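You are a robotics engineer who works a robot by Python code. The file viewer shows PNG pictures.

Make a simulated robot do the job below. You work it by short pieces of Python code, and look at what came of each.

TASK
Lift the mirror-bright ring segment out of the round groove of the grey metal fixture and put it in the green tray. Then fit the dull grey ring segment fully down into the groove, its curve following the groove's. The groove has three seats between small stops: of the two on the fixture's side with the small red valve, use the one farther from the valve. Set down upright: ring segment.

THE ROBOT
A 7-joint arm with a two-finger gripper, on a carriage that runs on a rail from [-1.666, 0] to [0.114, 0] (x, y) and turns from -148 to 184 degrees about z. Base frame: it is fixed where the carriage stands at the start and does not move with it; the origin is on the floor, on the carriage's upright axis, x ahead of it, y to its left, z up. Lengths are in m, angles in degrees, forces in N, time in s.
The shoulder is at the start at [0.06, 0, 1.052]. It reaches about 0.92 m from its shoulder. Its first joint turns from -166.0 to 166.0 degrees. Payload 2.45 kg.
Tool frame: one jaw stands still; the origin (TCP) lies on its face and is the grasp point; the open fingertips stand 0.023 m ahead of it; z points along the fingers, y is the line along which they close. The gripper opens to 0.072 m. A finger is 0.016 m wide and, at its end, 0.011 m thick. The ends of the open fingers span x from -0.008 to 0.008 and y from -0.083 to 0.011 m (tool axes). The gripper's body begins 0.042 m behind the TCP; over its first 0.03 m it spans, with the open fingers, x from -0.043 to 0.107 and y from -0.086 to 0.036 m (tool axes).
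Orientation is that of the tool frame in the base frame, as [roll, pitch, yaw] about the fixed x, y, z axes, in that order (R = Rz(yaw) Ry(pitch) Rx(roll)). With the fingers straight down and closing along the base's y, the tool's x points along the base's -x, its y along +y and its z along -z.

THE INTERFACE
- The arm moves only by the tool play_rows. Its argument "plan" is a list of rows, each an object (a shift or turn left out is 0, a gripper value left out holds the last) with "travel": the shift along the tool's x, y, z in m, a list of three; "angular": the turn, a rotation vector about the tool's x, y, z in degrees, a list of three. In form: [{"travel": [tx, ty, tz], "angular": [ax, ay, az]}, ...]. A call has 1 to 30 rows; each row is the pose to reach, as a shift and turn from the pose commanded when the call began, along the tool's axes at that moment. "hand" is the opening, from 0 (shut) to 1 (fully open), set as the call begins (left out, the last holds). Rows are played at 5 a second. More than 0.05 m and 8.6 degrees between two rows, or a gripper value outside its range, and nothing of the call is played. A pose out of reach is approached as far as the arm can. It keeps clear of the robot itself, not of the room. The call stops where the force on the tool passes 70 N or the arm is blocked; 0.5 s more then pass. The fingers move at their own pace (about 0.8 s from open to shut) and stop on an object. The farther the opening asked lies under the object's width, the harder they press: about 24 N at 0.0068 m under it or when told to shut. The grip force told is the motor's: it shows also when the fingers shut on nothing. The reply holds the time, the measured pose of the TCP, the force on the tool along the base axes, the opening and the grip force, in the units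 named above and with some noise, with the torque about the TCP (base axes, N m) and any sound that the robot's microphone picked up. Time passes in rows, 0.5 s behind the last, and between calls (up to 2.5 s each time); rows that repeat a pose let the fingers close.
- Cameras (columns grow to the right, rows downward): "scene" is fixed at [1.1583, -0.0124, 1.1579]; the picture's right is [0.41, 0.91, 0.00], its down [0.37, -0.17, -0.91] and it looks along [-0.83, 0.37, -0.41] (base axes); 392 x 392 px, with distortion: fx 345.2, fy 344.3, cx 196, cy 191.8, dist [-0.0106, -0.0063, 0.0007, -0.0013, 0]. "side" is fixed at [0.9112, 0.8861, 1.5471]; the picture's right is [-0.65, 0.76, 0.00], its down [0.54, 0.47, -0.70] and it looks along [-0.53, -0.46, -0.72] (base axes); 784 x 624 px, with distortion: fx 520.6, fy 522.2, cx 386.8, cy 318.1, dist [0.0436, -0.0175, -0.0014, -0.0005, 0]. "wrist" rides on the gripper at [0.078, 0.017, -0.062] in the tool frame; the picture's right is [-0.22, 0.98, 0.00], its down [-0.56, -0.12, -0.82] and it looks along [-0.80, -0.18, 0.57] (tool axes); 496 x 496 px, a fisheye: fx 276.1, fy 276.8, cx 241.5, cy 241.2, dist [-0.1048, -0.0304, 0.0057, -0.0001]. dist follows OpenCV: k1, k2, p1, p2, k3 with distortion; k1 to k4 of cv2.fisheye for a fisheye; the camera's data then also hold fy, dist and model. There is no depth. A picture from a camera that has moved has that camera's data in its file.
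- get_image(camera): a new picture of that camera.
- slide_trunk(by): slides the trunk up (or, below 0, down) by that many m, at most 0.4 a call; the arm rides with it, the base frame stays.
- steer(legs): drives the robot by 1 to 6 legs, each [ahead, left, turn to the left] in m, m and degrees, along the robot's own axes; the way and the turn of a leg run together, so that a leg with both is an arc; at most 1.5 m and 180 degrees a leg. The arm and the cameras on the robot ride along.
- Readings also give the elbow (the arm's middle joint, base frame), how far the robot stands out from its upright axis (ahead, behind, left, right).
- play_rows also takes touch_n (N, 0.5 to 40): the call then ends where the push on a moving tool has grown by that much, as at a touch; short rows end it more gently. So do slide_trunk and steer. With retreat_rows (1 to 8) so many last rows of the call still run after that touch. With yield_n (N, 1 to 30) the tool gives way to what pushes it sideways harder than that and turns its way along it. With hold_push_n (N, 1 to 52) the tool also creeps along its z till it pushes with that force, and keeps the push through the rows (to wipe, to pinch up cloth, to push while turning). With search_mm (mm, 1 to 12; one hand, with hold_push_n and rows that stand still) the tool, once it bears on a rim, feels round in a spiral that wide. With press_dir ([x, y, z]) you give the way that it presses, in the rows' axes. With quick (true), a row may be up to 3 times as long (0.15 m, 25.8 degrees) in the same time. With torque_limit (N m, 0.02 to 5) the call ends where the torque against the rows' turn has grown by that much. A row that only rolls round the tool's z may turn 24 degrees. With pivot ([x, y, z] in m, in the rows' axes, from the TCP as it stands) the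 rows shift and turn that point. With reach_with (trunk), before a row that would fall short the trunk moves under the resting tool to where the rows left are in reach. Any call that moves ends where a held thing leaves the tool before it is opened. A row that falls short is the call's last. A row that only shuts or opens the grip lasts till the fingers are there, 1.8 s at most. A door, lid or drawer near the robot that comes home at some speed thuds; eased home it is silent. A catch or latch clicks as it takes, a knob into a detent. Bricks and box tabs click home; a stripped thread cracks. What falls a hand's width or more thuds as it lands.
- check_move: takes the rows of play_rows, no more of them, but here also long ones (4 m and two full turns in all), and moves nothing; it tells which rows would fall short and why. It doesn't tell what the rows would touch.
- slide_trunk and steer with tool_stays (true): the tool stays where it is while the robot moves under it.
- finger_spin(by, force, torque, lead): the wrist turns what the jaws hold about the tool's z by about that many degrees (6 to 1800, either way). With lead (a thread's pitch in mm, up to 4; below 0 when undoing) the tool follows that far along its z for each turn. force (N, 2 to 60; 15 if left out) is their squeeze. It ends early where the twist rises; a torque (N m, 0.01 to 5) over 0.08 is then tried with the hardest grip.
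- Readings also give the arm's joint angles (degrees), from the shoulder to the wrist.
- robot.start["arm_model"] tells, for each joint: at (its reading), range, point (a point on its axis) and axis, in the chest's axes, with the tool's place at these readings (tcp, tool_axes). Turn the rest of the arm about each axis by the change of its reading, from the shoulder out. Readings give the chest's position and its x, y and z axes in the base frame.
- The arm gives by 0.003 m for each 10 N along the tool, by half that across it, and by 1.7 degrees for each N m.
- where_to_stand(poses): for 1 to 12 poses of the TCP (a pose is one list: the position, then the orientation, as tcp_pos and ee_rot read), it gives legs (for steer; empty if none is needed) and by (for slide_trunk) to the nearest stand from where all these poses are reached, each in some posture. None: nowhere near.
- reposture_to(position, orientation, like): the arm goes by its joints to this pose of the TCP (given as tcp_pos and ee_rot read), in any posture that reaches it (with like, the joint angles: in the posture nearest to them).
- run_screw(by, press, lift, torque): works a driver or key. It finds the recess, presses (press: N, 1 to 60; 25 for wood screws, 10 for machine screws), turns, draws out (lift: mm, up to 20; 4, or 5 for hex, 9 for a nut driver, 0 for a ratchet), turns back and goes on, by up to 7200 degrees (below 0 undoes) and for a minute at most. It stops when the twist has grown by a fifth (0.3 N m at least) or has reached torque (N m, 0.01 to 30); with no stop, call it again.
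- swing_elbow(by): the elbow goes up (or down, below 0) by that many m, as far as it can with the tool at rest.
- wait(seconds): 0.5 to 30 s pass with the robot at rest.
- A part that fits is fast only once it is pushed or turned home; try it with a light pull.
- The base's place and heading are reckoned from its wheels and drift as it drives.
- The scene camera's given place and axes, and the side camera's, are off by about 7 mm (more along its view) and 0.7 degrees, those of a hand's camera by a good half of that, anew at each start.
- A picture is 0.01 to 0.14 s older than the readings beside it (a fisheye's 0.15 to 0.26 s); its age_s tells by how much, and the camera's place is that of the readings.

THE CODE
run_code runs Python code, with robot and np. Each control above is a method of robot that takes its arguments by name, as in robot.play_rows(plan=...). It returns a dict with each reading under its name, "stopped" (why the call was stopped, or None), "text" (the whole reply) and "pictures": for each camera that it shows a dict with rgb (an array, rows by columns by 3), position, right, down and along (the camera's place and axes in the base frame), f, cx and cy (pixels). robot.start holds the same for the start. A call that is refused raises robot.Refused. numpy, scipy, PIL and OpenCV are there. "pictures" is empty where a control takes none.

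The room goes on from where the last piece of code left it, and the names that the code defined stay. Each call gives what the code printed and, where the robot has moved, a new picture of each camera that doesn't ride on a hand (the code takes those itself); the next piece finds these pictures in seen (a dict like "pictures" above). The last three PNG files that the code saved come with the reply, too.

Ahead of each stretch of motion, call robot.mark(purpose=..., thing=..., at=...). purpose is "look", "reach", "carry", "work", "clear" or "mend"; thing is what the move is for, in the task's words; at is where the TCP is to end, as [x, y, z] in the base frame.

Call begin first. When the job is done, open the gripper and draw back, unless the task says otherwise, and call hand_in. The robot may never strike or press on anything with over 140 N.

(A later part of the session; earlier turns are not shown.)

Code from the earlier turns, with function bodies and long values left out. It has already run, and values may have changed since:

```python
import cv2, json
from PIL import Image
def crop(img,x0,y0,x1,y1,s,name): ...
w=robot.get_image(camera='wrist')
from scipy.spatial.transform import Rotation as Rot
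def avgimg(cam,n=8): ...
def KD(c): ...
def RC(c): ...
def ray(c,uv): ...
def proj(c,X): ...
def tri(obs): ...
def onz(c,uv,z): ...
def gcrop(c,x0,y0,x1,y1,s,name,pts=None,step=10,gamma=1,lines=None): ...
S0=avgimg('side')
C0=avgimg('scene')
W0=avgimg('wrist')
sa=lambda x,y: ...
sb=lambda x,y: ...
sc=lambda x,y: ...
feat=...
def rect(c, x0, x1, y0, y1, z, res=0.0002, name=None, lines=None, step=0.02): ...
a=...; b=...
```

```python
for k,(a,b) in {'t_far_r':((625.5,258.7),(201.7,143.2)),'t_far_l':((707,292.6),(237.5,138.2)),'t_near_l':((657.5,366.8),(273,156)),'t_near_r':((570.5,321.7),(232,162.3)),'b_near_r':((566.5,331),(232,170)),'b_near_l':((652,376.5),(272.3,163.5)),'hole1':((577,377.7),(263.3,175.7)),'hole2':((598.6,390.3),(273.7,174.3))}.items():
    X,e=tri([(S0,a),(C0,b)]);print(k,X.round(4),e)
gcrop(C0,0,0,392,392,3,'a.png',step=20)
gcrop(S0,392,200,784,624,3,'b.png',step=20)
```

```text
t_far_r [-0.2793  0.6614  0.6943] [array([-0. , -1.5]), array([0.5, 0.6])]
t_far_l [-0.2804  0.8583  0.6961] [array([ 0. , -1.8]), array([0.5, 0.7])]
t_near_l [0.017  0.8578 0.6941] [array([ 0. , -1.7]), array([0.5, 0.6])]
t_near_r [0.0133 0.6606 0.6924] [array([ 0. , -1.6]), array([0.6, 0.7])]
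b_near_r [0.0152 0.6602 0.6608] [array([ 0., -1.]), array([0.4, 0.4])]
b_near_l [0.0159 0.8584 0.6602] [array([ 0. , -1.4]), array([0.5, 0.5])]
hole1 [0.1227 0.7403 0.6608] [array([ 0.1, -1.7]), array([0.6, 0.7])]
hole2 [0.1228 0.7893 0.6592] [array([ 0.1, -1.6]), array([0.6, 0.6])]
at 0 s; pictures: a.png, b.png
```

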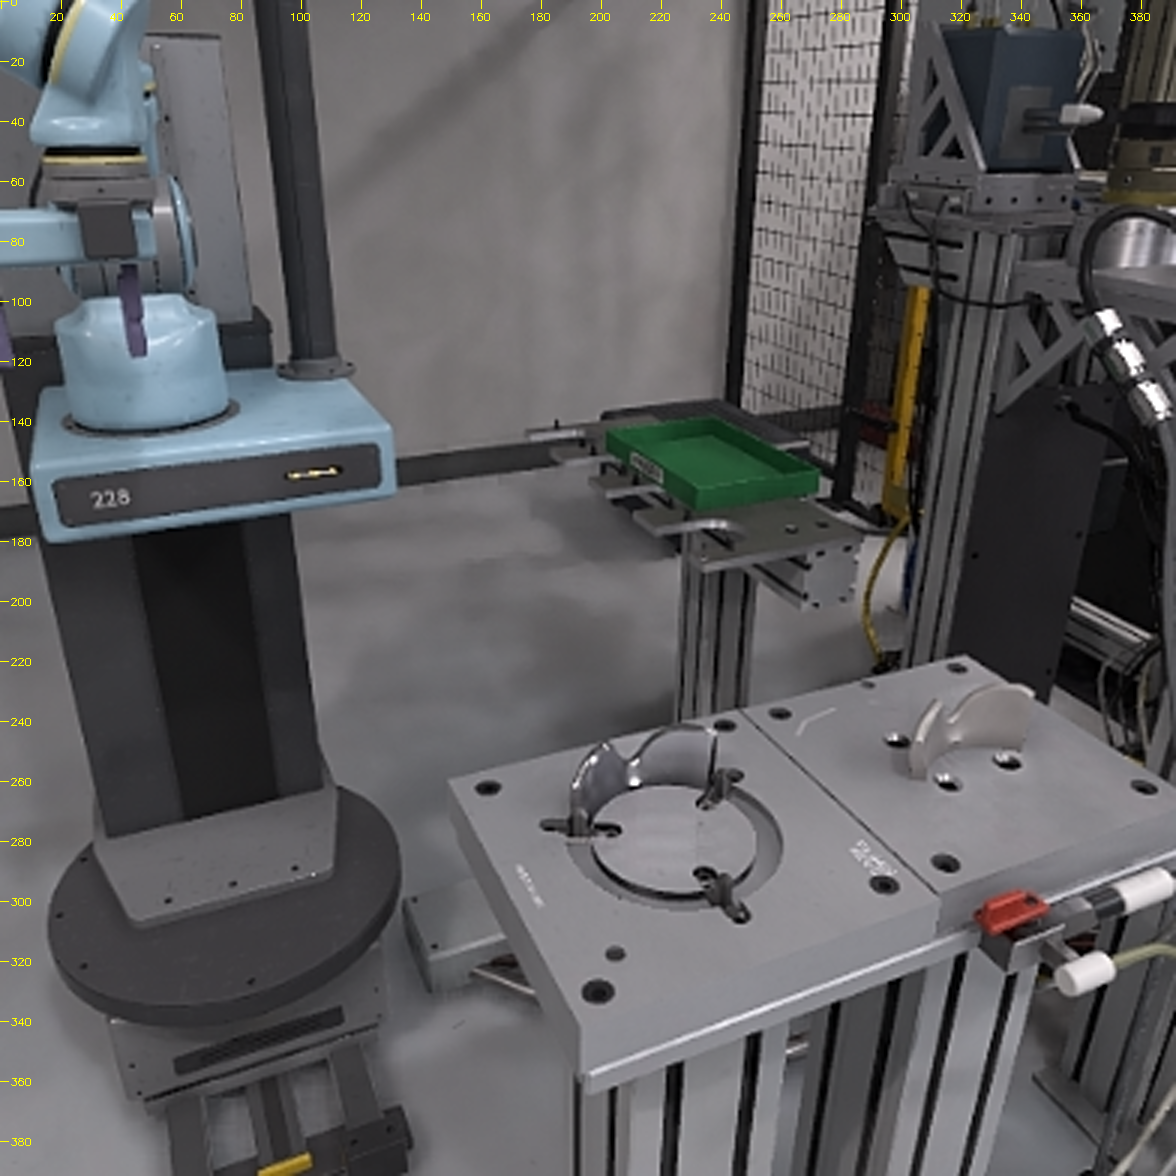

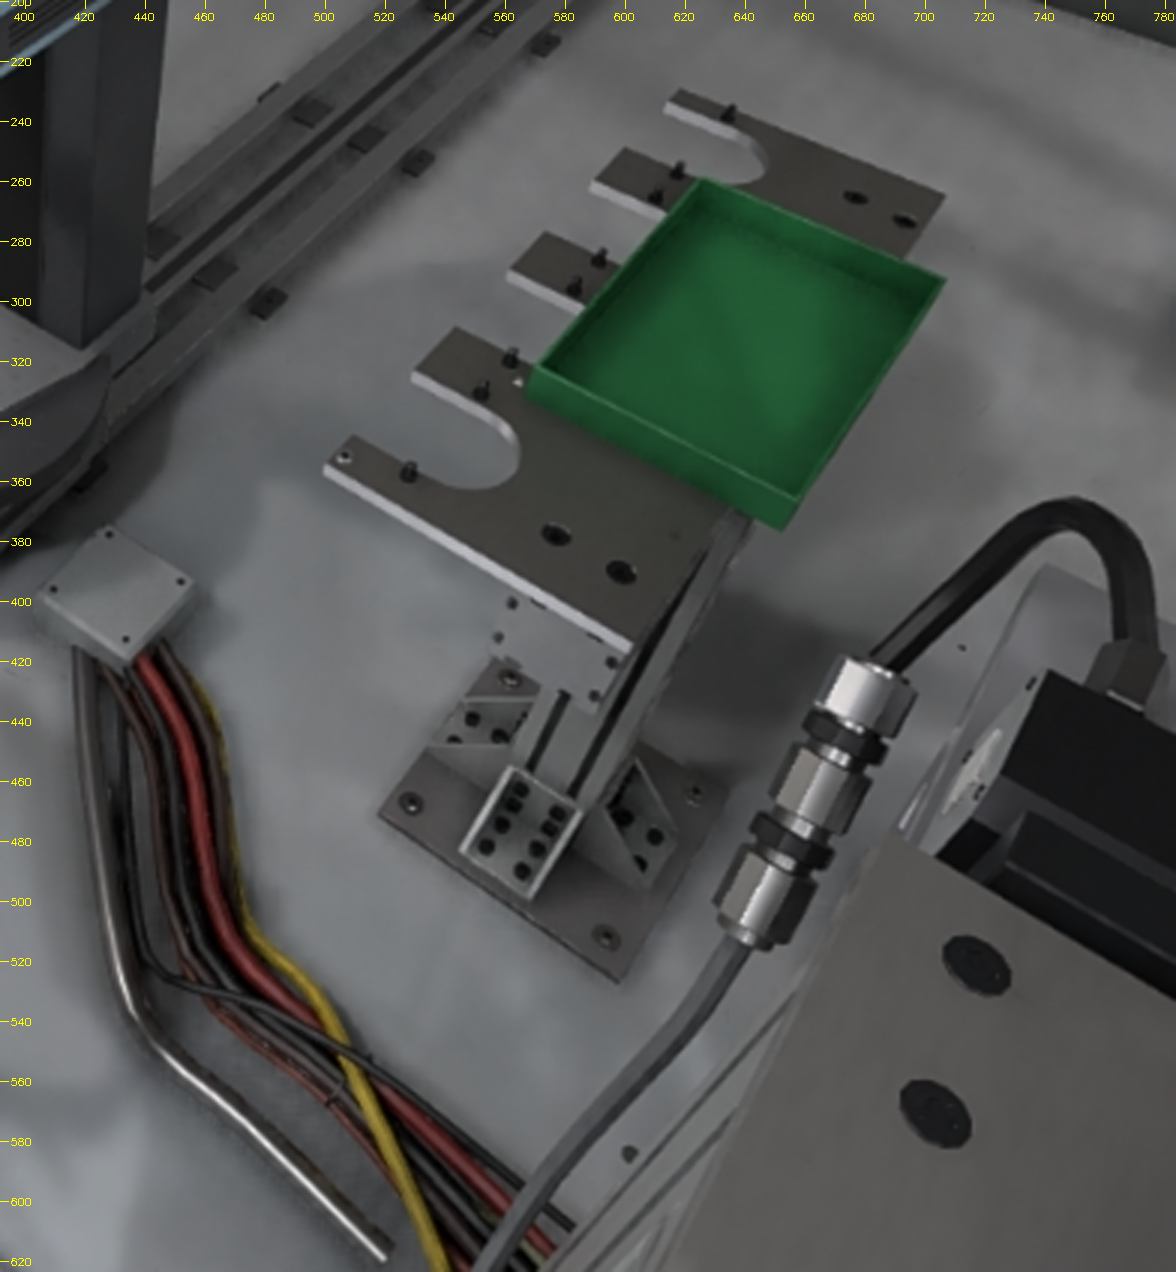

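```python
for a,b in [((680,428),(369,108)),((645,505),(385,138)),((745,370),(376,71))]:
    print(tri([(S0,a),(C0,b)]))
print(w.keys())
def Rpsi(psi): return Rot.from_euler('z',psi,degrees=True).as_matrix()@np.diag([-1.,1,-1])
def eul(R): return Rot.from_matrix(R).as_euler('xyz',degrees=True)
def pose(p,psi): return list(map(float,p))+list(map(float,eul(Rpsi(psi))))
poses=[pose([.665,.243,.785],-90),pose([.665,.243,.87],-90),pose([-.07,.72,.69],0),pose([-.07,.72,.78],0),pose([.718,.459,.788],-90),pose([.718,.459,.85],-90),pose([.745,.196,.785],30),pose([.745,.196,.85],30)]
print(robot.where_to_stand(poses=poses)['text'])
print(robot.where_to_stand(poses=poses[:2])['text'])
print(robot.where_to_stand(poses=poses[2:4])['text'])
print(robot.where_to_stand(poses=poses[4:])['text'])
for i in range(4):
    c=robot.get_image(camera='wrist')['pictures']['wrist'];print(c['position'],c['along'])
```

```text
(array([0.38091445, 0.92895229, 0.95765912]), [array([-0.1,  1.8]), array([-0.5, -0.5])])
(array([0.45285843, 0.94132936, 0.87556786]), [array([ 0. , -0.4]), array([0.1, 0.1])])
(array([0.3595295 , 0.94979732, 1.06873815]), [array([-0.2,  4.9]), array([-1.2, -1.3])])
dict_keys(['stopped', 'text', 'taken', 'pictures'])
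legs: None
by: None
legs: [[0.0748, 0.0, 0.0]]
by: 0.0
legs: [[-0.0752, 0.0, 0.0], [0.0, 0.0, 60.0]]
by: -0.1
legs: None
by: None
[0.2887 0.0031 1.0867] [ 0.7992 -0.1791 -0.5738]
[0.2887 0.0031 1.0867] [ 0.7992 -0.1791 -0.5738]
[0.2887 0.0031 1.0867] [ 0.7992 -0.1791 -0.5738]
[0.2887 0.0031 1.0867] [ 0.7992 -0.1791 -0.5738]
at 0 s; pictures: scene, side
```

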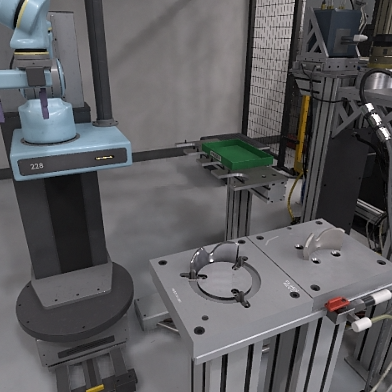

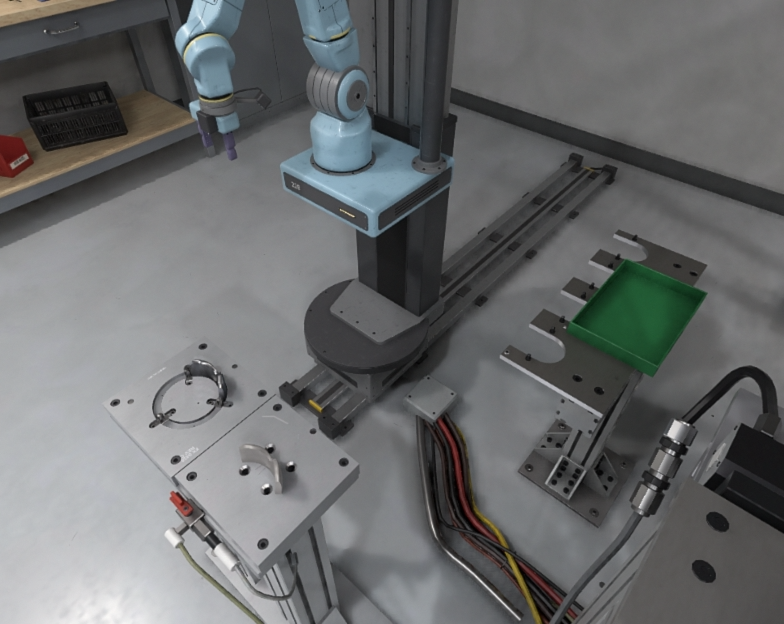

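```python
AM=robot.start['arm_model']
def fk(q):
    R=np.eye(3);t=np.zeros(3);pts=[]
    for i in range(7):
        Ri=Rot.from_rotvec(np.array(AM['axis'][i])/np.linalg.norm(AM['axis'][i])*np.radians(q[i]-AM['at'][i])).as_matrix();p=np.array(AM['point'][i])
        pts.append(R@p+t)
        t=t+R@(p-Ri@p);R=R@Ri
    return R@np.array(AM['tcp'])+t,R@np.array(AM['tool_axes']).T,pts
p0=np.array([0.3671,-0.0128,1.0246]);R0=Rpsi(0)
def row(p,R,p0,R0):
    return {'travel':[float(x) for x in R0.T@(np.array(p)-p0)],'angular':[float(x) for x in Rot.from_matrix(R0.T@R).as_rotvec(degrees=True)]}
def equiv(p,psi,bx,hd,dz):
    Rz=Rot.from_euler('z',-hd,degrees=True).as_matrix()
    return Rz@(np.array(p)-[bx,0,dz]),Rpsi(psi-hd)
T=[([.665,.243,.785],-90),([.665,.243,.87],-90),([-.07,.72,.69],0),([-.07,.72,.78],0),([.718,.459,.788],-90),([.718,.459,.85],-90),([.745,.196,.785],30),([.745,.196,.85],30)]
for st in [(0.11,50,-0.11)]:
    for p,psi in T:
        pe,Re=equiv(p,psi,*st)
        print(st,p,psi,round(np.linalg.norm(pe+[0,0,.1816]-[.06,0,1.052]),3),robot.check_move(plan=[row(pe,Re,p0,R0)])['text'])
for i in range(4,8): print(robot.where_to_stand(poses=poses[i:i+1])['text'])
```

```text
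(0.11, 50, -0.11) [0.665, 0.243, 0.785] -90 0.553 every row is in reach
(0.11, 50, -0.11) [0.665, 0.243, 0.87] -90 0.564 every row is in reach
(0.11, 50, -0.11) [-0.07, 0.72, 0.69] 0 0.712 every row is in reach
(0.11, 50, -0.11) [-0.07, 0.72, 0.78] 0 0.709 every row is in reach
(0.11, 50, -0.11) [0.718, 0.459, 0.788] -90 0.704 every row is in reach
(0.11, 50, -0.11) [0.718, 0.459, 0.85] -90 0.709 every row is in reach
(0.11, 50, -0.11) [0.745, 0.196, 0.785] 30 0.616 every row is in reach
(0.11, 50, -0.11) [0.745, 0.196, 0.85] 30 0.622 every row is in reach
legs: None
by: None
legs: None
by: None
legs: [[0.1111, 0.0, 0.0]]
by: 0.0
legs: [[0.1111, 0.0, 0.0]]
by: 0.0
at 0 s; pictures: scene, side
```

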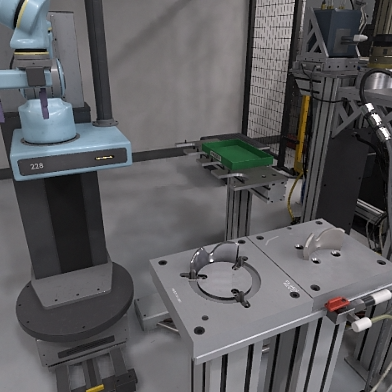

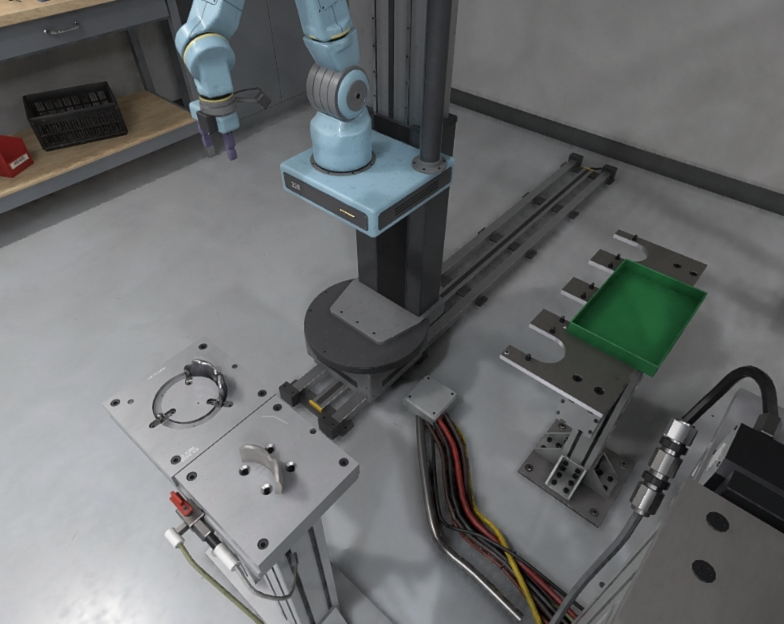

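```python
seq=[([.55,.26,.92],-20),([.665,.243,.87],-90),([.665,.243,.785],-90),([.665,.243,.86],-90),([.48,.45,.87],-60),([.22,.64,.83],-30),([-.07,.72,.77],0),([-.07,.72,.685],0),([-.07,.72,.78],0),([.25,.62,.85],-30),([.55,.52,.88],-65),([.718,.459,.86],-90),([.718,.459,.785],-90),([.718,.459,.84],-90),([.735,.33,.85],-30),([.745,.196,.83],30),([.745,.196,.78],30)]
for st in [(0.11,50,-0.11),(0.11,45,-0.11),(0.11,40,-0.11),(0.11,30,-0.11),(0.10,45,-0.11)]:
    print(st,robot.check_move(plan=[row(*equiv(p,psi,*st),p0,R0) for p,psi in seq])['text'])
st=(0.11,50,-0.11)
for p,psi in [([.73,.465,.86],-90),([.74,.47,.86],-90),([-.07,.735,.685],0),([-.07,.745,.685],0)]:
    pe,Re=equiv(p,psi,*st)
    print(st,p,psi,round(np.linalg.norm(pe+[0,0,.1816]-[.06,0,1.052]),3),robot.check_move(plan=[row(pe,Re,p0,R0)])['text'])
```

```text
(0.11, 50, -0.11) every row is in reach
(0.11, 45, -0.11) every row is in reach
(0.11, 40, -0.11) every row is in reach
(0.11, 30, -0.11) every row is in reach
(0.1, 45, -0.11) every row is in reach
(0.11, 50, -0.11) [0.73, 0.465, 0.86] -90 0.724 every row is in reach
(0.11, 50, -0.11) [0.74, 0.47, 0.86] -90 0.735 every row is in reach
(0.11, 50, -0.11) [-0.07, 0.735, 0.685] 0 0.727 every row is in reach
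(0.11, 50, -0.11) [-0.07, 0.745, 0.685] 0 0.736 every row is in reach
at 0 s; pictures: scene, side
```

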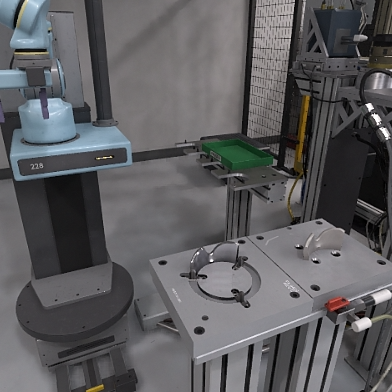

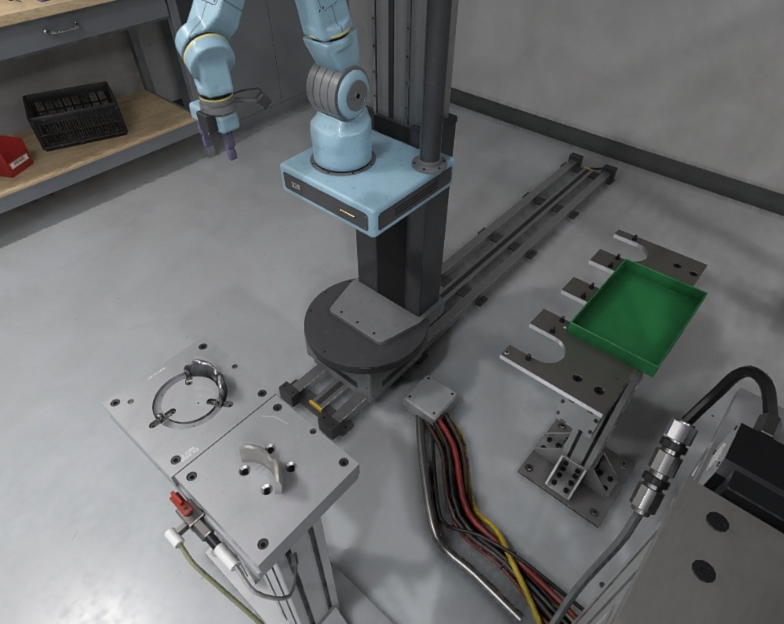

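```python
robot.mark(purpose="reach",thing="mirror-bright ring segment",at=[0.38,0.25,0.915])
r=robot.steer(legs=[[0.111,0,0],[0,0,45]]);print(r['text'])
V=[]
def snap(r,n=6,tag=''):
    c=avgimg('wrist',n);c['read']={k:r[k] for k in r if k not in('pictures','text')};c['tag']=tag;V.append(c);return c
snap(r,tag='after steer')
r=robot.slide_trunk(by=-0.11);print(r['text'])
c=snap(r,tag='after trunk')
gcrop(c,0,0,496,496,2,'a.png',step=50)
```

```text
t: 3.2
tcp_pos: [0.3787, 0.2512, 1.0244]
ee_rot: [180.0, 0.1, -134.9]
wrist_force: [-0.5, -0.7, -0.8]
ft_torque: [0.01, 0.03, -0.02]
finger_gap: 0.0721
gripper_force: 0.0
joint angles: [-0.7, 7.3, -3.2, 137.6, -9.9, 40.8, -13.5]
elbow: [0.2179, 0.1033, 1.4498]
trunk travel left (down, up): [-0.535, 0.055]
robot x, y, heading: [0.1101, 0.0006, 45.0]
stands out: [0.42, 1.49, 1.492, 0.237]
chest position: [0.1111, 0.0003, 1.0511]
chest axes: [[0.7063, 0.708, 0.0], [-0.708, 0.7063, 0.0], [0.0, 0.0, 1.0]]
t: 5.1
tcp_pos: [0.3795, 0.2501, 0.9152]
ee_rot: [-180.0, -0.1, -135.0]
wrist_force: [-0.3, -0.3, -0.1]
ft_torque: [0.01, 0.02, -0.01]
finger_gap: 0.0721
gripper_force: 0.0
joint angles: [-0.9, 7.2, -3.6, 137.6, -9.8, 40.9, -13.8]
elbow: [0.2159, 0.107, 1.3396]
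trunk travel left (down, up): [-0.425, 0.165]
robot x, y, heading: [0.1101, 0.0006, 44.9]
stands out: [0.42, 1.491, 1.491, 0.237]
chest position: [0.1104, -0.0001, 0.941]
chest axes: [[0.707, 0.7072, -0.0001], [-0.7072, 0.707, 0.0], [0.0001, 0.0, 1.0]]
at 5 s; pictures: scene, side, a.png
```

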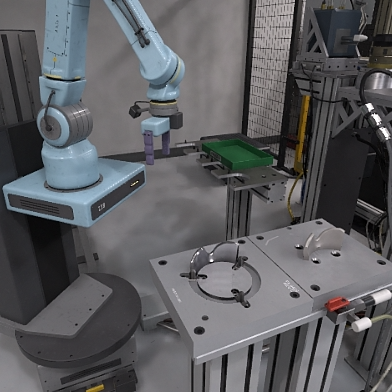

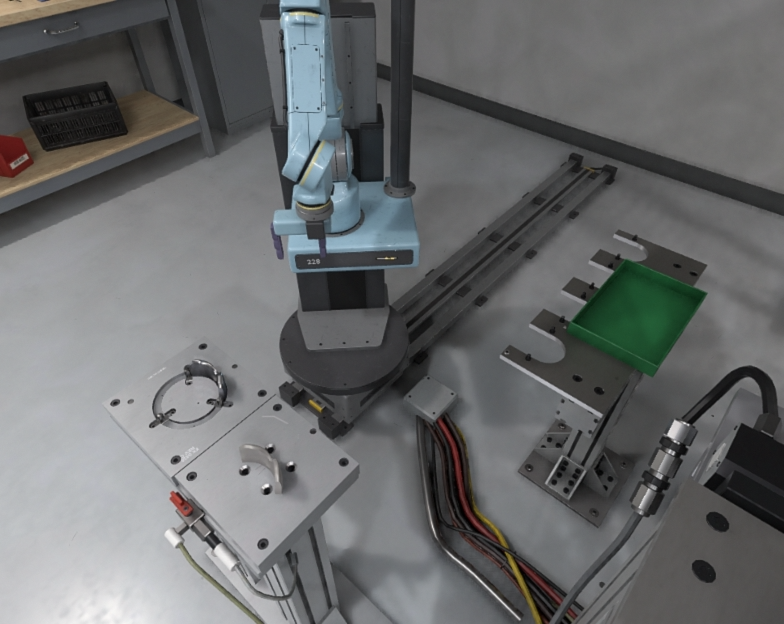

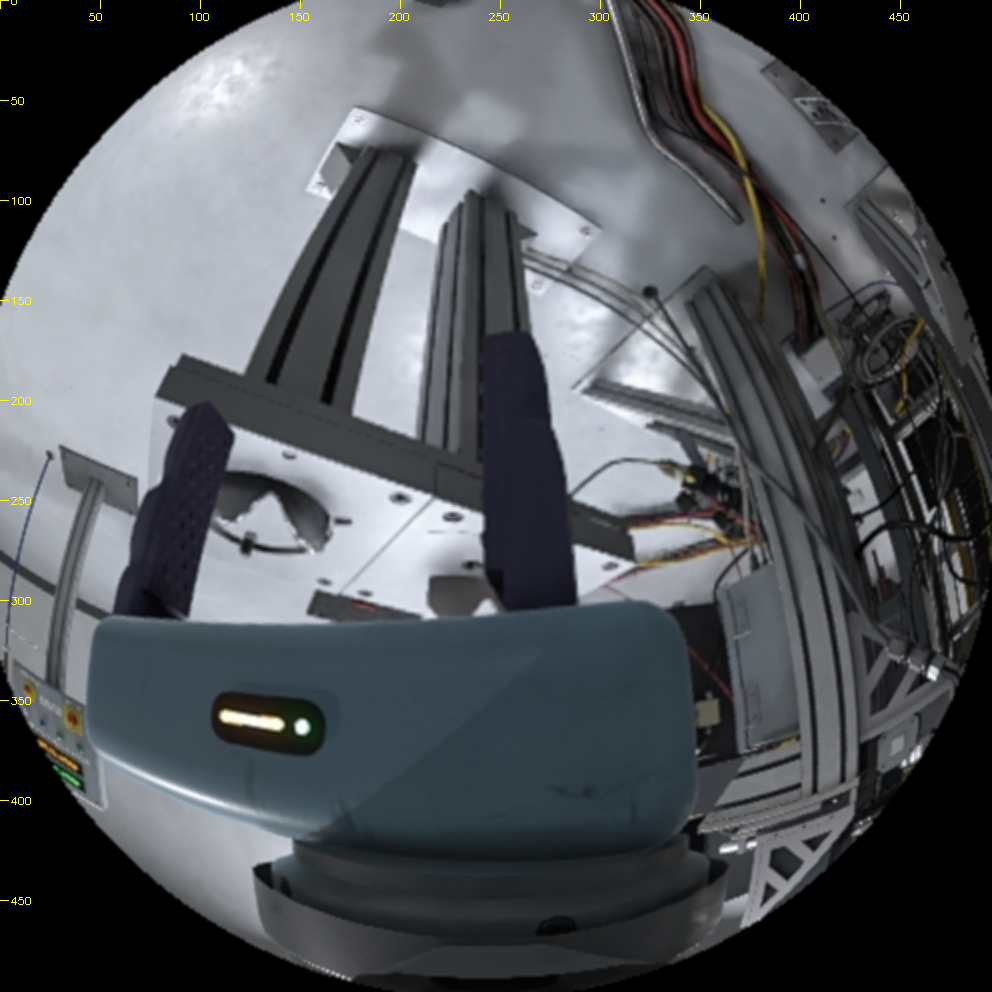

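```python
from scipy.interpolate import PchipInterpolator, CubicSpline
cmd={'p':np.array([0.3790,0.2508,0.9145]),'R':Rpsi(45.04),'psi':45.04}
def path(wps,vmax=0.04,wmax=8.0,nmin=3,ease=True):
    Q=np.array([list(cmd['p'])+[cmd['psi']]]+[list(p)+[s] for p,s in wps],float)
    d=np.maximum(np.linalg.norm(np.diff(Q[:,:3],axis=0),axis=1)/vmax,np.abs(np.diff(Q[:,3]))/wmax)+1e-6
    s=np.r_[0,np.cumsum(d)];f=PchipInterpolator(s,Q) 
    for n in range(max(nmin,int(np.ceil(s[-1]))),200):
        if ease:
            k=np.arange(n)+.5;v=np.minimum(1,np.minimum(k,n-k)/2.2)
        else: v=np.ones(n)
        u=np.cumsum(v)/v.sum()*s[-1];Pp=f(u);D=np.diff(np.vstack([Q[0],Pp]),axis=0)
        if np.linalg.norm(D[:,:3],axis=1).max()<=vmax*1.06 and np.abs(D[:,3]).max()<=wmax*1.05: return Pp
def go(wps,vmax=0.04,wmax=8.0,nmin=3,hold=0,ease=True,**kw):
    Pp=path(wps,vmax,wmax,nmin,ease)
    rows=[row(q[:3],Rpsi(q[3]),cmd['p'],cmd['R']) for q in Pp];rows+=[rows[-1]]*hold
    assert len(rows)<=30,len(rows)
    r=robot.play_rows(plan=rows,**kw);print(len(rows),'rows\n'+r['text'])
    if r['stopped'] is None:
        cmd.update(p=Pp[-1,:3].copy(),psi=Pp[-1,3],R=Rpsi(Pp[-1,3]))
    else:
        print('STOPPED',r['stopped']);cmd.update(p=np.array(r['tcp_pos'],float))
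    return r
robot.mark(purpose="reach",thing="mirror-bright ring segment",at=[0.667,0.243,0.785])
r=go([([0.61,0.245,0.875],-45)],hand=0.42);c1=snap(r,tag='way in')
r=go([([0.667,0.243,0.845],-91)]);c2=snap(r,tag='hover bright')
gcrop(c1,0,0,496,496,2,'a.png',step=50);gcrop(c2,0,0,496,496,2,'b.png',step=50)
```

```text
13 rows
t: 8.2
tcp_pos: [0.6089, 0.2451, 0.8746]
ee_rot: [-179.9, -0.1, 134.9]
wrist_force: [0.3, -0.8, -0.8]
ft_torque: [0.02, 0.01, -0.04]
finger_gap: 0.0302
gripper_force: 0.0
joint angles: [3.6, 34.2, -24.5, 104.2, 4.8, 53.4, 38.3]
elbow: [0.3569, 0.1993, 1.2592]
joints allow a turn about the tool's z of: [240.0, -260.0]
trunk travel left (down, up): [-0.425, 0.165]
robot x, y, heading: [0.1101, 0.0006, 44.9]
stands out: [0.591, 1.491, 1.491, 0.244]
chest position: [0.1103, -0.0001, 0.941]
chest axes: [[0.707, 0.7072, 0.0], [-0.7072, 0.707, 0.0], [0.0, 0.0, 1.0]]
8 rows
t: 10.3
tcp_pos: [0.6667, 0.2429, 0.8469]
ee_rot: [179.9, 0.1, 88.7]
wrist_force: [0.6, 1.0, 0.0]
ft_torque: [0.01, 0.02, 0.01]
finger_gap: 0.0302
gripper_force: 0.0
joint angles: [1.1, 45.5, -35.6, 93.6, 15.8, 60.3, 71.1]
elbow: [0.391, 0.2431, 1.2061]
joints allow a turn about the tool's z of: [180.0, -300.0]
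trunk travel left (down, up): [-0.425, 0.165]
robot x, y, heading: [0.1101, 0.0006, 44.9]
stands out: [0.663, 1.491, 1.491, 0.281]
chest position: [0.1103, -0.0001, 0.941]
chest axes: [[0.707, 0.7072, 0.0], [-0.7072, 0.707, -0.0001], [0.0, 0.0001, 1.0]]
at 10 s; pictures: scene, side, a.png, b.png
```

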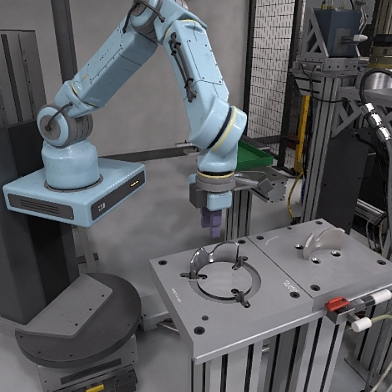

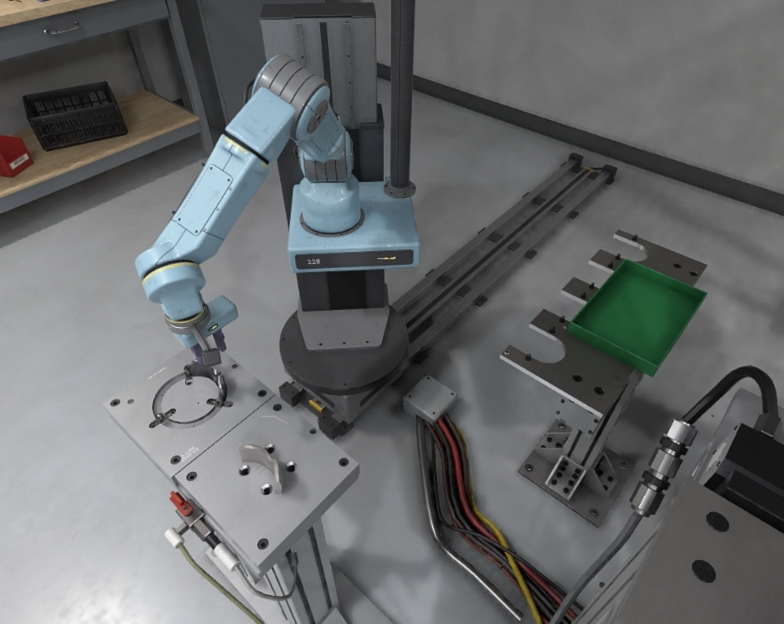

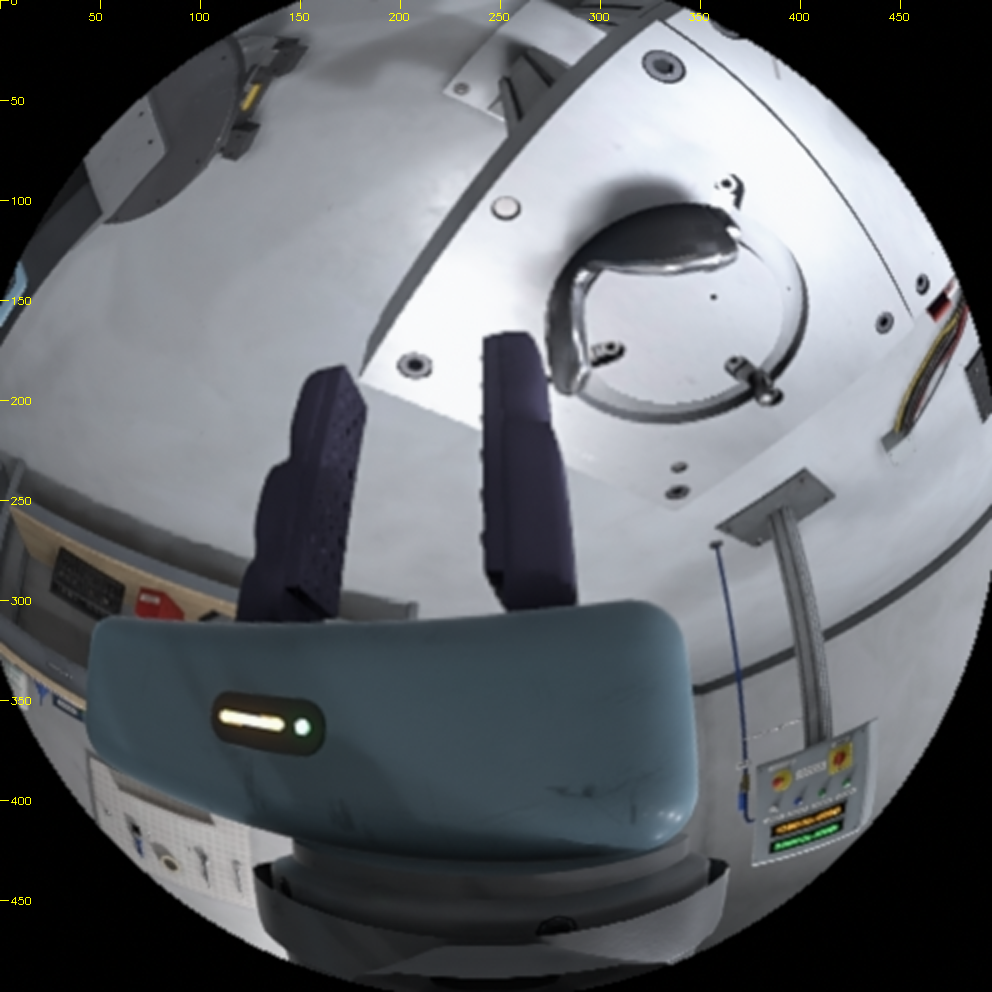

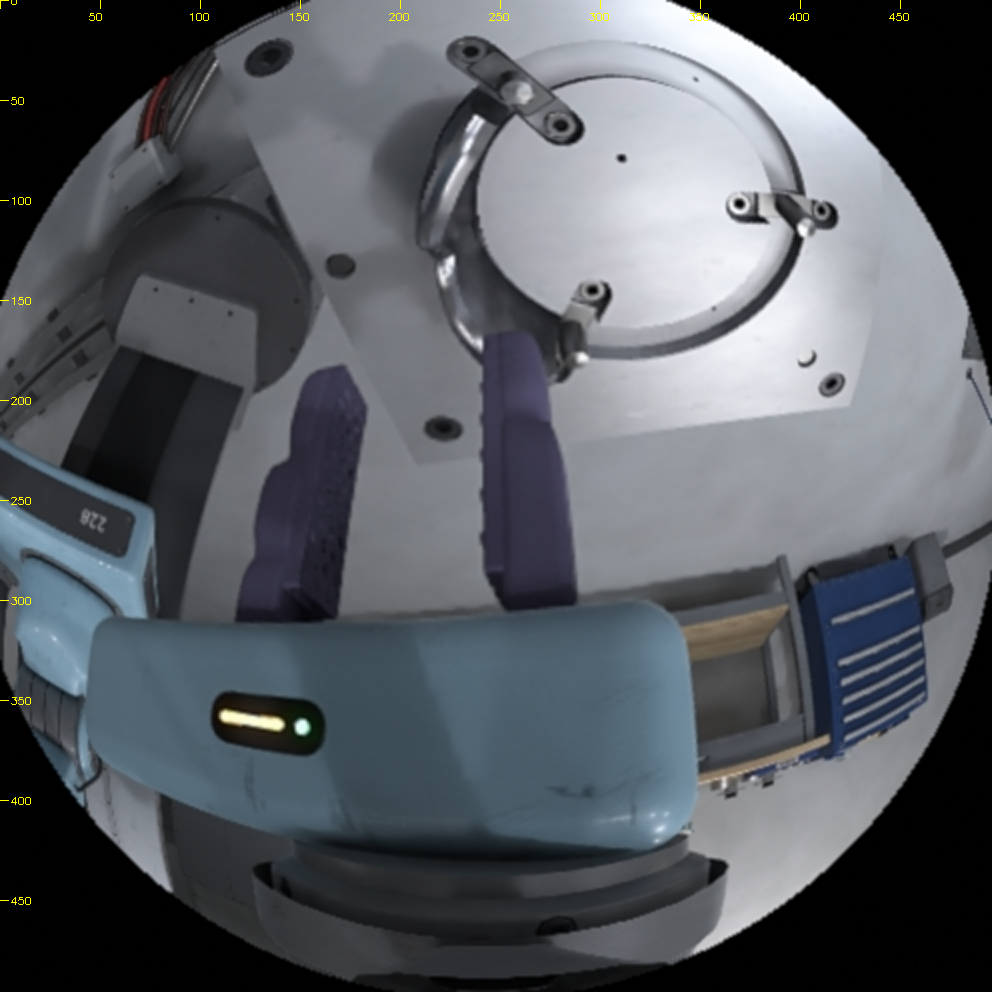

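```python
from scipy.ndimage import map_coordinates, gaussian_filter
from scipy.optimize import minimize
def gray(c):
    if 'g' not in c: c['g']=c['rgb'].astype(float).mean(2)
    return c['g']
def samp(c,X):
    uv=proj(c,X);return map_coordinates(gray(c),[uv[:,1],uv[:,0]],order=1,mode='nearest')
ang=np.linspace(0,2*np.pi,72,endpoint=False);circ=np.c_[np.cos(ang),np.sin(ang),0*ang]
def refine_hole(c,uv,rad,z=.758):
    X0=onz(c,np.array(uv,float),z)
    px=np.linalg.norm(X0-c['position'])/c['f']
    def cost(v):
        X=X0+[v[0]*1e-3,v[1]*1e-3,0];r=rad+v[2]*1e-3;d=max(px*.8,.0006)
        return -np.mean(np.sqrt(np.maximum(0,samp(c,X+circ*(r+d))-samp(c,X+circ*max(r-d,0)))+4))+.05*v[2]**2
    s=minimize(cost,[0,0,0],method='Nelder-Mead',options={'initial_simplex':np.vstack([np.zeros(3),np.eye(3)*.7]),'xatol':.01})
    return proj(c,X0+[s.x[0]*1e-3,s.x[1]*1e-3,0]),rad+s.x[2]*1e-3
RAD={k:.0078 for k in ['h1','h2','h3','h4','h5','h6','h7','h8']};RAD.update(p3=.005,p6=.005,p1=.005,dot=.0013)
views={'S':S0,'C':C0,'v0':V[0],'v1':V[1],'v2':V[2],'v3':V[3]}
OBS={}
def addobs(vn,d,ref=True):
    for k,uv in d.items():
        if ref and k in RAD:
            u2,rr=refine_hole(views[vn],uv,RAD[k]);print(vn,k,np.round(u2,1),np.round(u2-uv,1),round(rr*1e3,1))
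        else: u2=np.array(uv,float)
        OBS[vn,k]=u2
addobs('S',{**{k:sa(*v[0]) for k,v in feat.items() if k!='valve'},'p1':sa(578,185),'dot':(197.8,402.6)})
addobs('C',{k:sb(*v[1]) for k,v in feat.items() if k!='valve'})
addobs('v1',{'h2':sc(400,498),'h5':sc(453,517),'h6':sc(611,566),'h4':sc(324,582),'h7':sc(365,593),'p1':sc(289,455)})
addobs('v2',{'h1':sc(414,365),'h2':sc(663,66),'h3':sc(677,492),'h4':sc(884,322),'h7':sc(922,283),'p1':sc(506,208),'p3':sc(679,467),'dot':sc(713,297)})
addobs('v3',{'h1':sc(443,428),'h2':sc(268,57),'h3':sc(832,384),'p1':sc(340,265),'p3':sc(807,357),'dot':sc(621,158)})
gcrop(V[0],0,0,496,496,2,'a.png',step=50)
gcrop(V[3],195,5,435,205,5,'b.png')
gcrop(V[3],105,150,305,325,6,'c.png',gamma=.7)
```

```text
S h1 [202.4 346.1] [0.  0.3] 8.0
S h2 [261.7 392.8] [ 0.1 -0.1] 8.0
S h3 [114.7 402.2] [0.1 0.1] 8.0
S h4 [175.2 459.4] [-0.2 -0.2] 8.2
S h5 [276.9 406.9] [ 0.1 -0.2] 7.9
S h6 [343.3 461.7] [-0.1  0.1] 7.9
S h7 [191.2 475.8] [ 0.  -0.1] 8.1
S h8 [262.5 543.4] [ 0.1 -0.2] 8.1
S p3 [130.1 401.1] [-0.   0.2] 5.3
S p6 [312.6 430.9] [0.2 0.3] 5.6
S p1 [234.3 365.8] [ 0.1 -0.1] 5.0
S dot [198. 403.] [0.2 0.4] 1.6
C h1 [162.2 262.2] [-0. -0.] 8.0
C h2 [241.  241.5] [-0.2  0.3] 8.2
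C h3 [198.9 330.1] [-0.1  0.1] 8.0
C h4 [294.3 294.4] [ 0.1 -0.2] 8.1
C h5 [259.5 237.4] [-0.1 -0. ] 8.0
C h6 [318.5 222.2] [-0.3 -0.2] 7.9
C h7 [314.8 287.4] [0.  0.2] 8.1
C h8 [380.9 261.9] [ 0.1 -0.1] 8.1
C p3 [204.6 317.5] [0.  0.1] 5.2
C p6 [289.1 227.8] [ 0.3 -0. ] 4.7
v1 h2 [199.6 249.1] [-0.2  0.3] 7.6
v1 h5 [225.9 258.1] [-0.3 -0.1] 7.6
v1 h6 [304.8 282.7] [-0.4 -0.1] 7.7
v1 h4 [161.8 290.6] [ 0.1 -0.1] 7.3
v1 h7 [182.1 296.2] [-0.1 -0. ] 7.3
v1 p1 [143.8 227.5] [-0.4  0.2] 4.8
v2 h1 [206.9 182.7] [0.2 0.4] 8.2
v2 h2 [331.6  32.7] [ 0.4 -0. ] 8.2
v2 h3 [338.2 246.1] [-0.1  0.3] 7.8
v2 h4 [442.  161.1] [0.3 0.4] 8.1
v2 h7 [460.9 141.8] [0.2 0.6] 7.8
v2 p1 [252.5 103.6] [-0.2 -0.2] 5.5
v2 p3 [339.1 233.2] [-0.2 -0. ] 5.1
v2 dot [356.3 148.1] [ 0.1 -0.2] 1.4
v3 h1 [221.3 214.3] [0.  0.5] 8.0
v3 h2 [133.7  28.3] [-0.1  0.1] 8.1
v3 h3 [415.6 192.1] [-0.1  0.4] 8.1
v3 p1 [169.6 132.6] [-0.2  0.3] 5.2
v3 p3 [403.1 178.9] [-0.2  0.7] 5.3
v3 dot [310.2  78.6] [-0.  -0.2] 1.3
at 10 s; pictures: a.png, b.png, c.png
```

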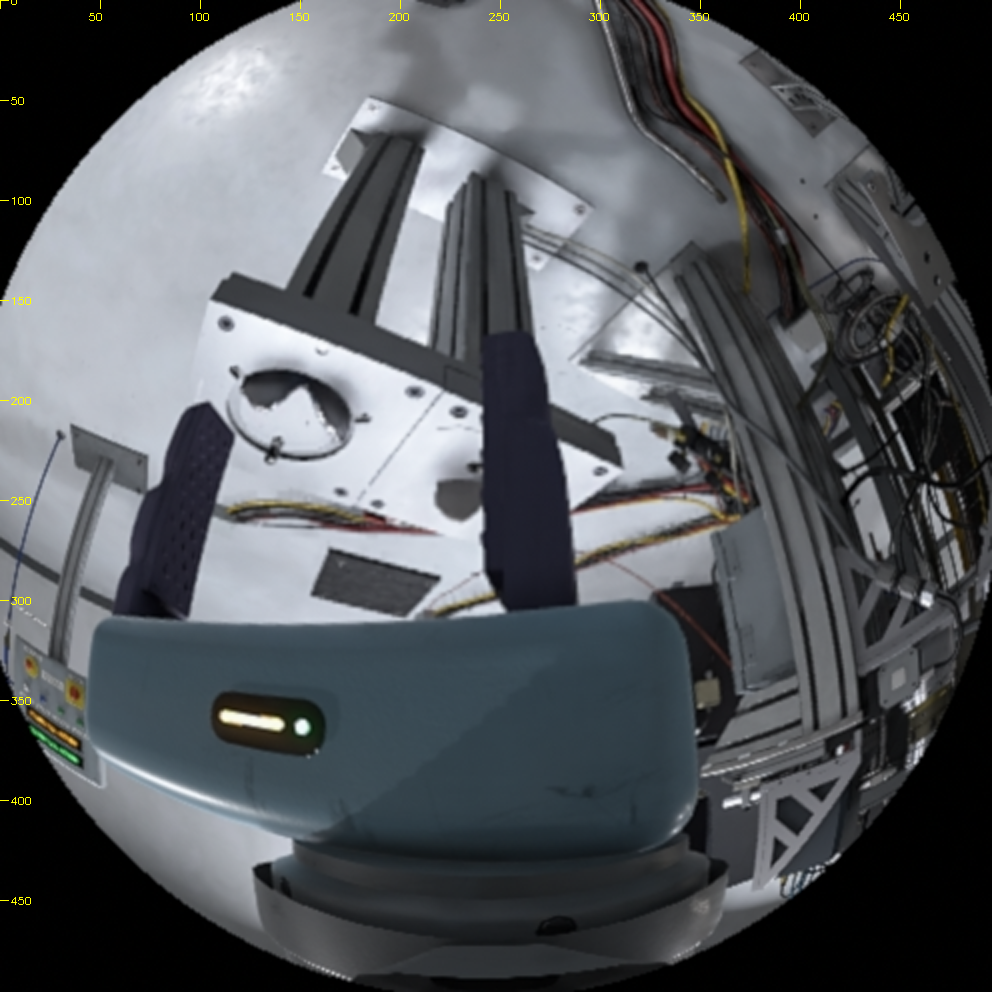

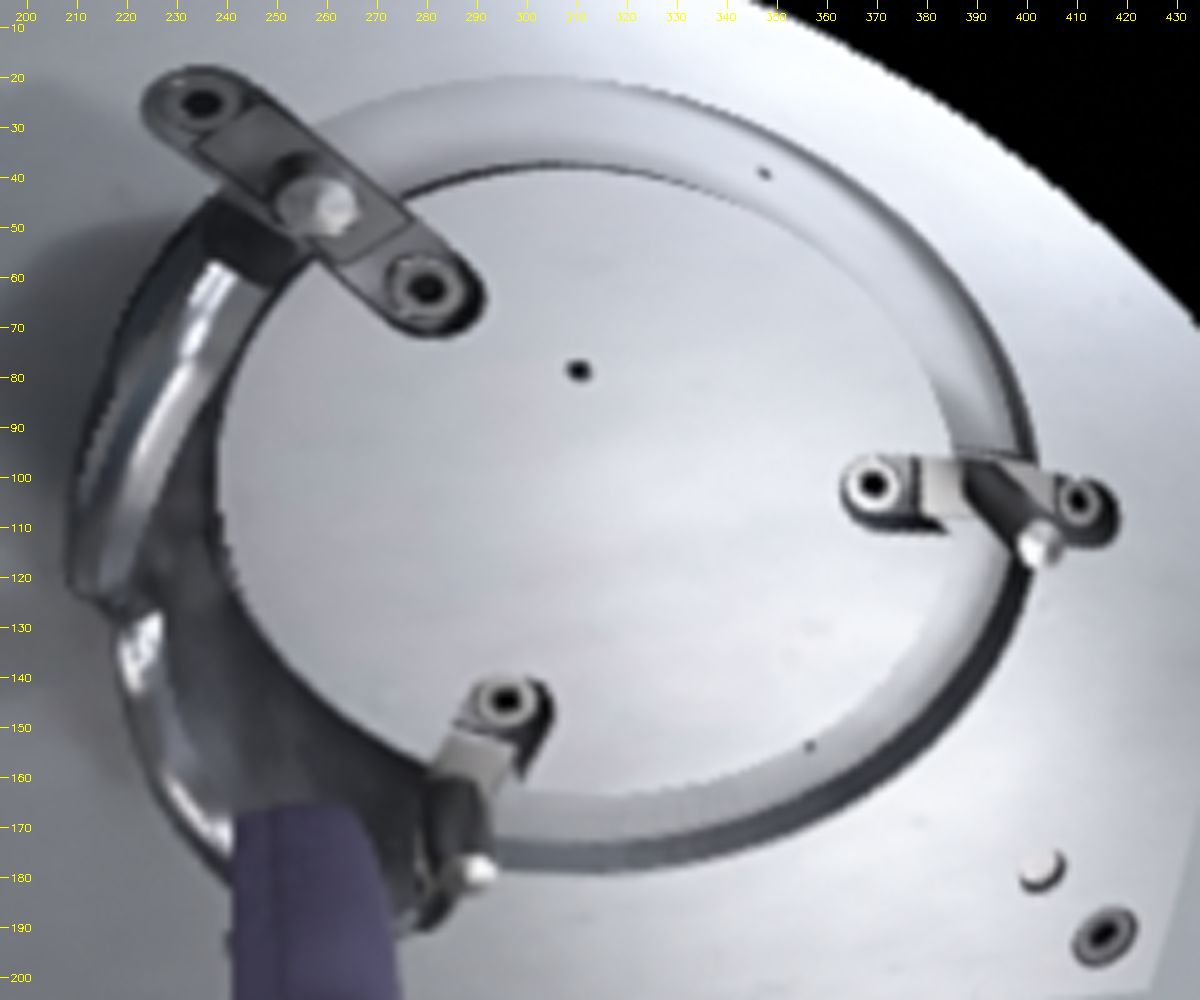

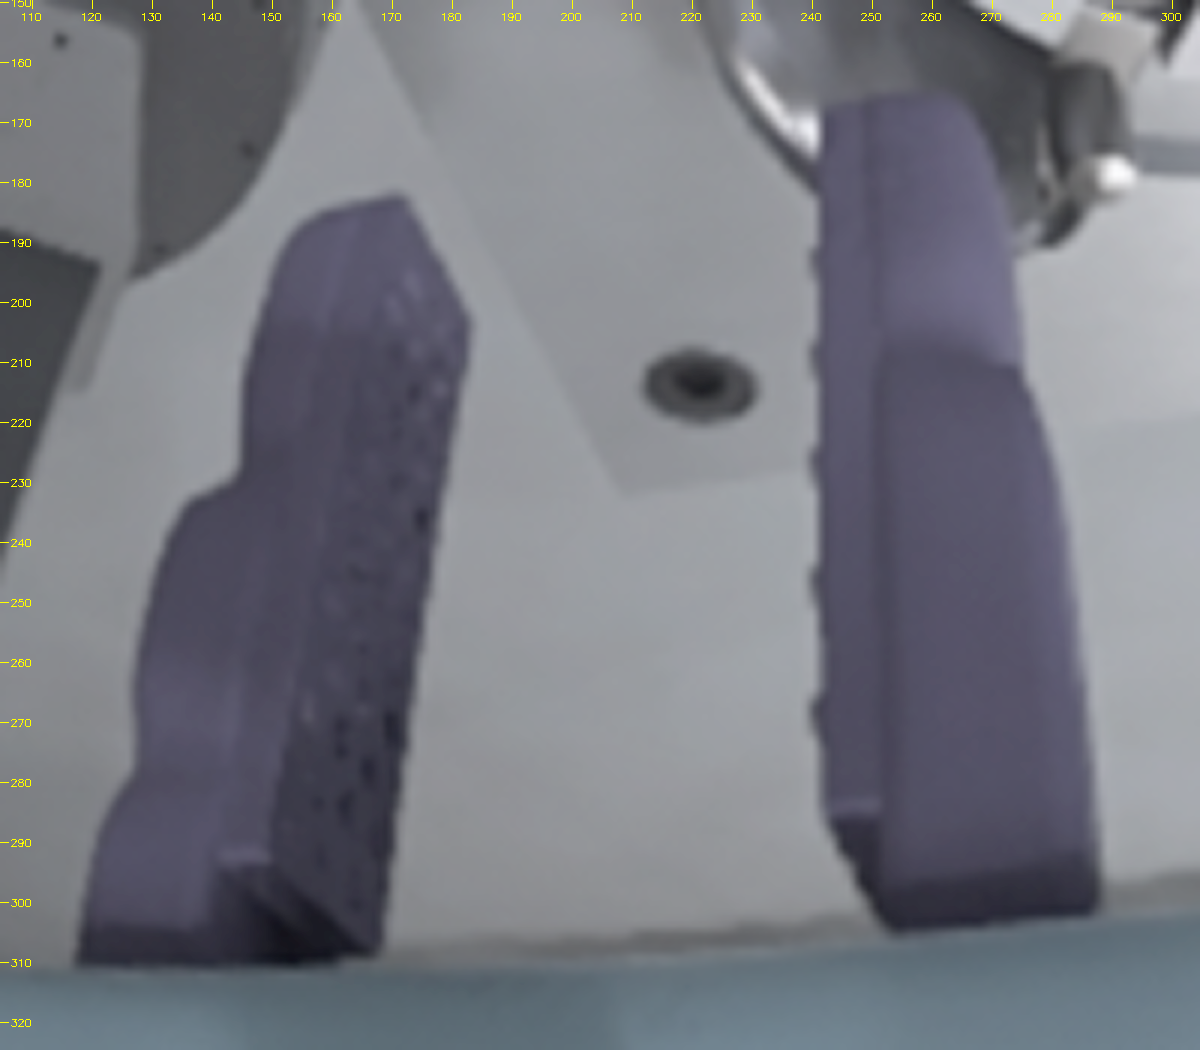

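```python
addobs('v0',{'h1':sc(226,323),'h2':sc(415,392),'h5':sc(458,411),'h6':sc(600,471),'h4':sc(341,492),'h7':sc(378,503)})
for c in V:
    Rr=Rot.from_euler('xyz',c['read']['ee_rot'],degrees=True).as_matrix()
    print((Rr.T@(c['position']-c['read']['tcp_pos'])).round(4),(Rr.T@RC(c)).T.round(4).tolist())
gcrop(V[0],85,185,135,235,14,'a.png',gamma=.6,step=5)
```

```text
v0 h1 [112.5 161.6] [-0.3  0.3] 8.0
v0 h2 [206.9 195.6] [-0.4 -0.1] 7.7
v0 h5 [229.  205.7] [0.2 0.4] 7.7
v0 h6 [299.8 235.4] [0.  0.1] 7.7
v0 h4 [169.8 245.4] [-0.4 -0.3] 7.1
v0 h7 [188.3 251.5] [-0.5  0.2] 7.7
[ 0.0785  0.0165 -0.0636] [[-0.2177, 0.976, 0.0012], [-0.5617, -0.1243, -0.818], [-0.7982, -0.1788, 0.5753]]
[ 0.0782  0.0166 -0.0621] [[-0.2177, 0.976, -0.0024], [-0.5585, -0.1266, -0.8198], [-0.8004, -0.1772, 0.5727]]
[ 0.0764  0.0175 -0.0635] [[-0.2172, 0.9761, -0.0008], [-0.559, -0.1251, -0.8197], [-0.8002, -0.1776, 0.5728]]
[ 0.0772  0.0184 -0.0609] [[-0.2181, 0.9759, 0.0019], [-0.5611, -0.1238, -0.8184], [-0.7985, -0.1796, 0.5746]]
at 10 s; pictures: a.png
```

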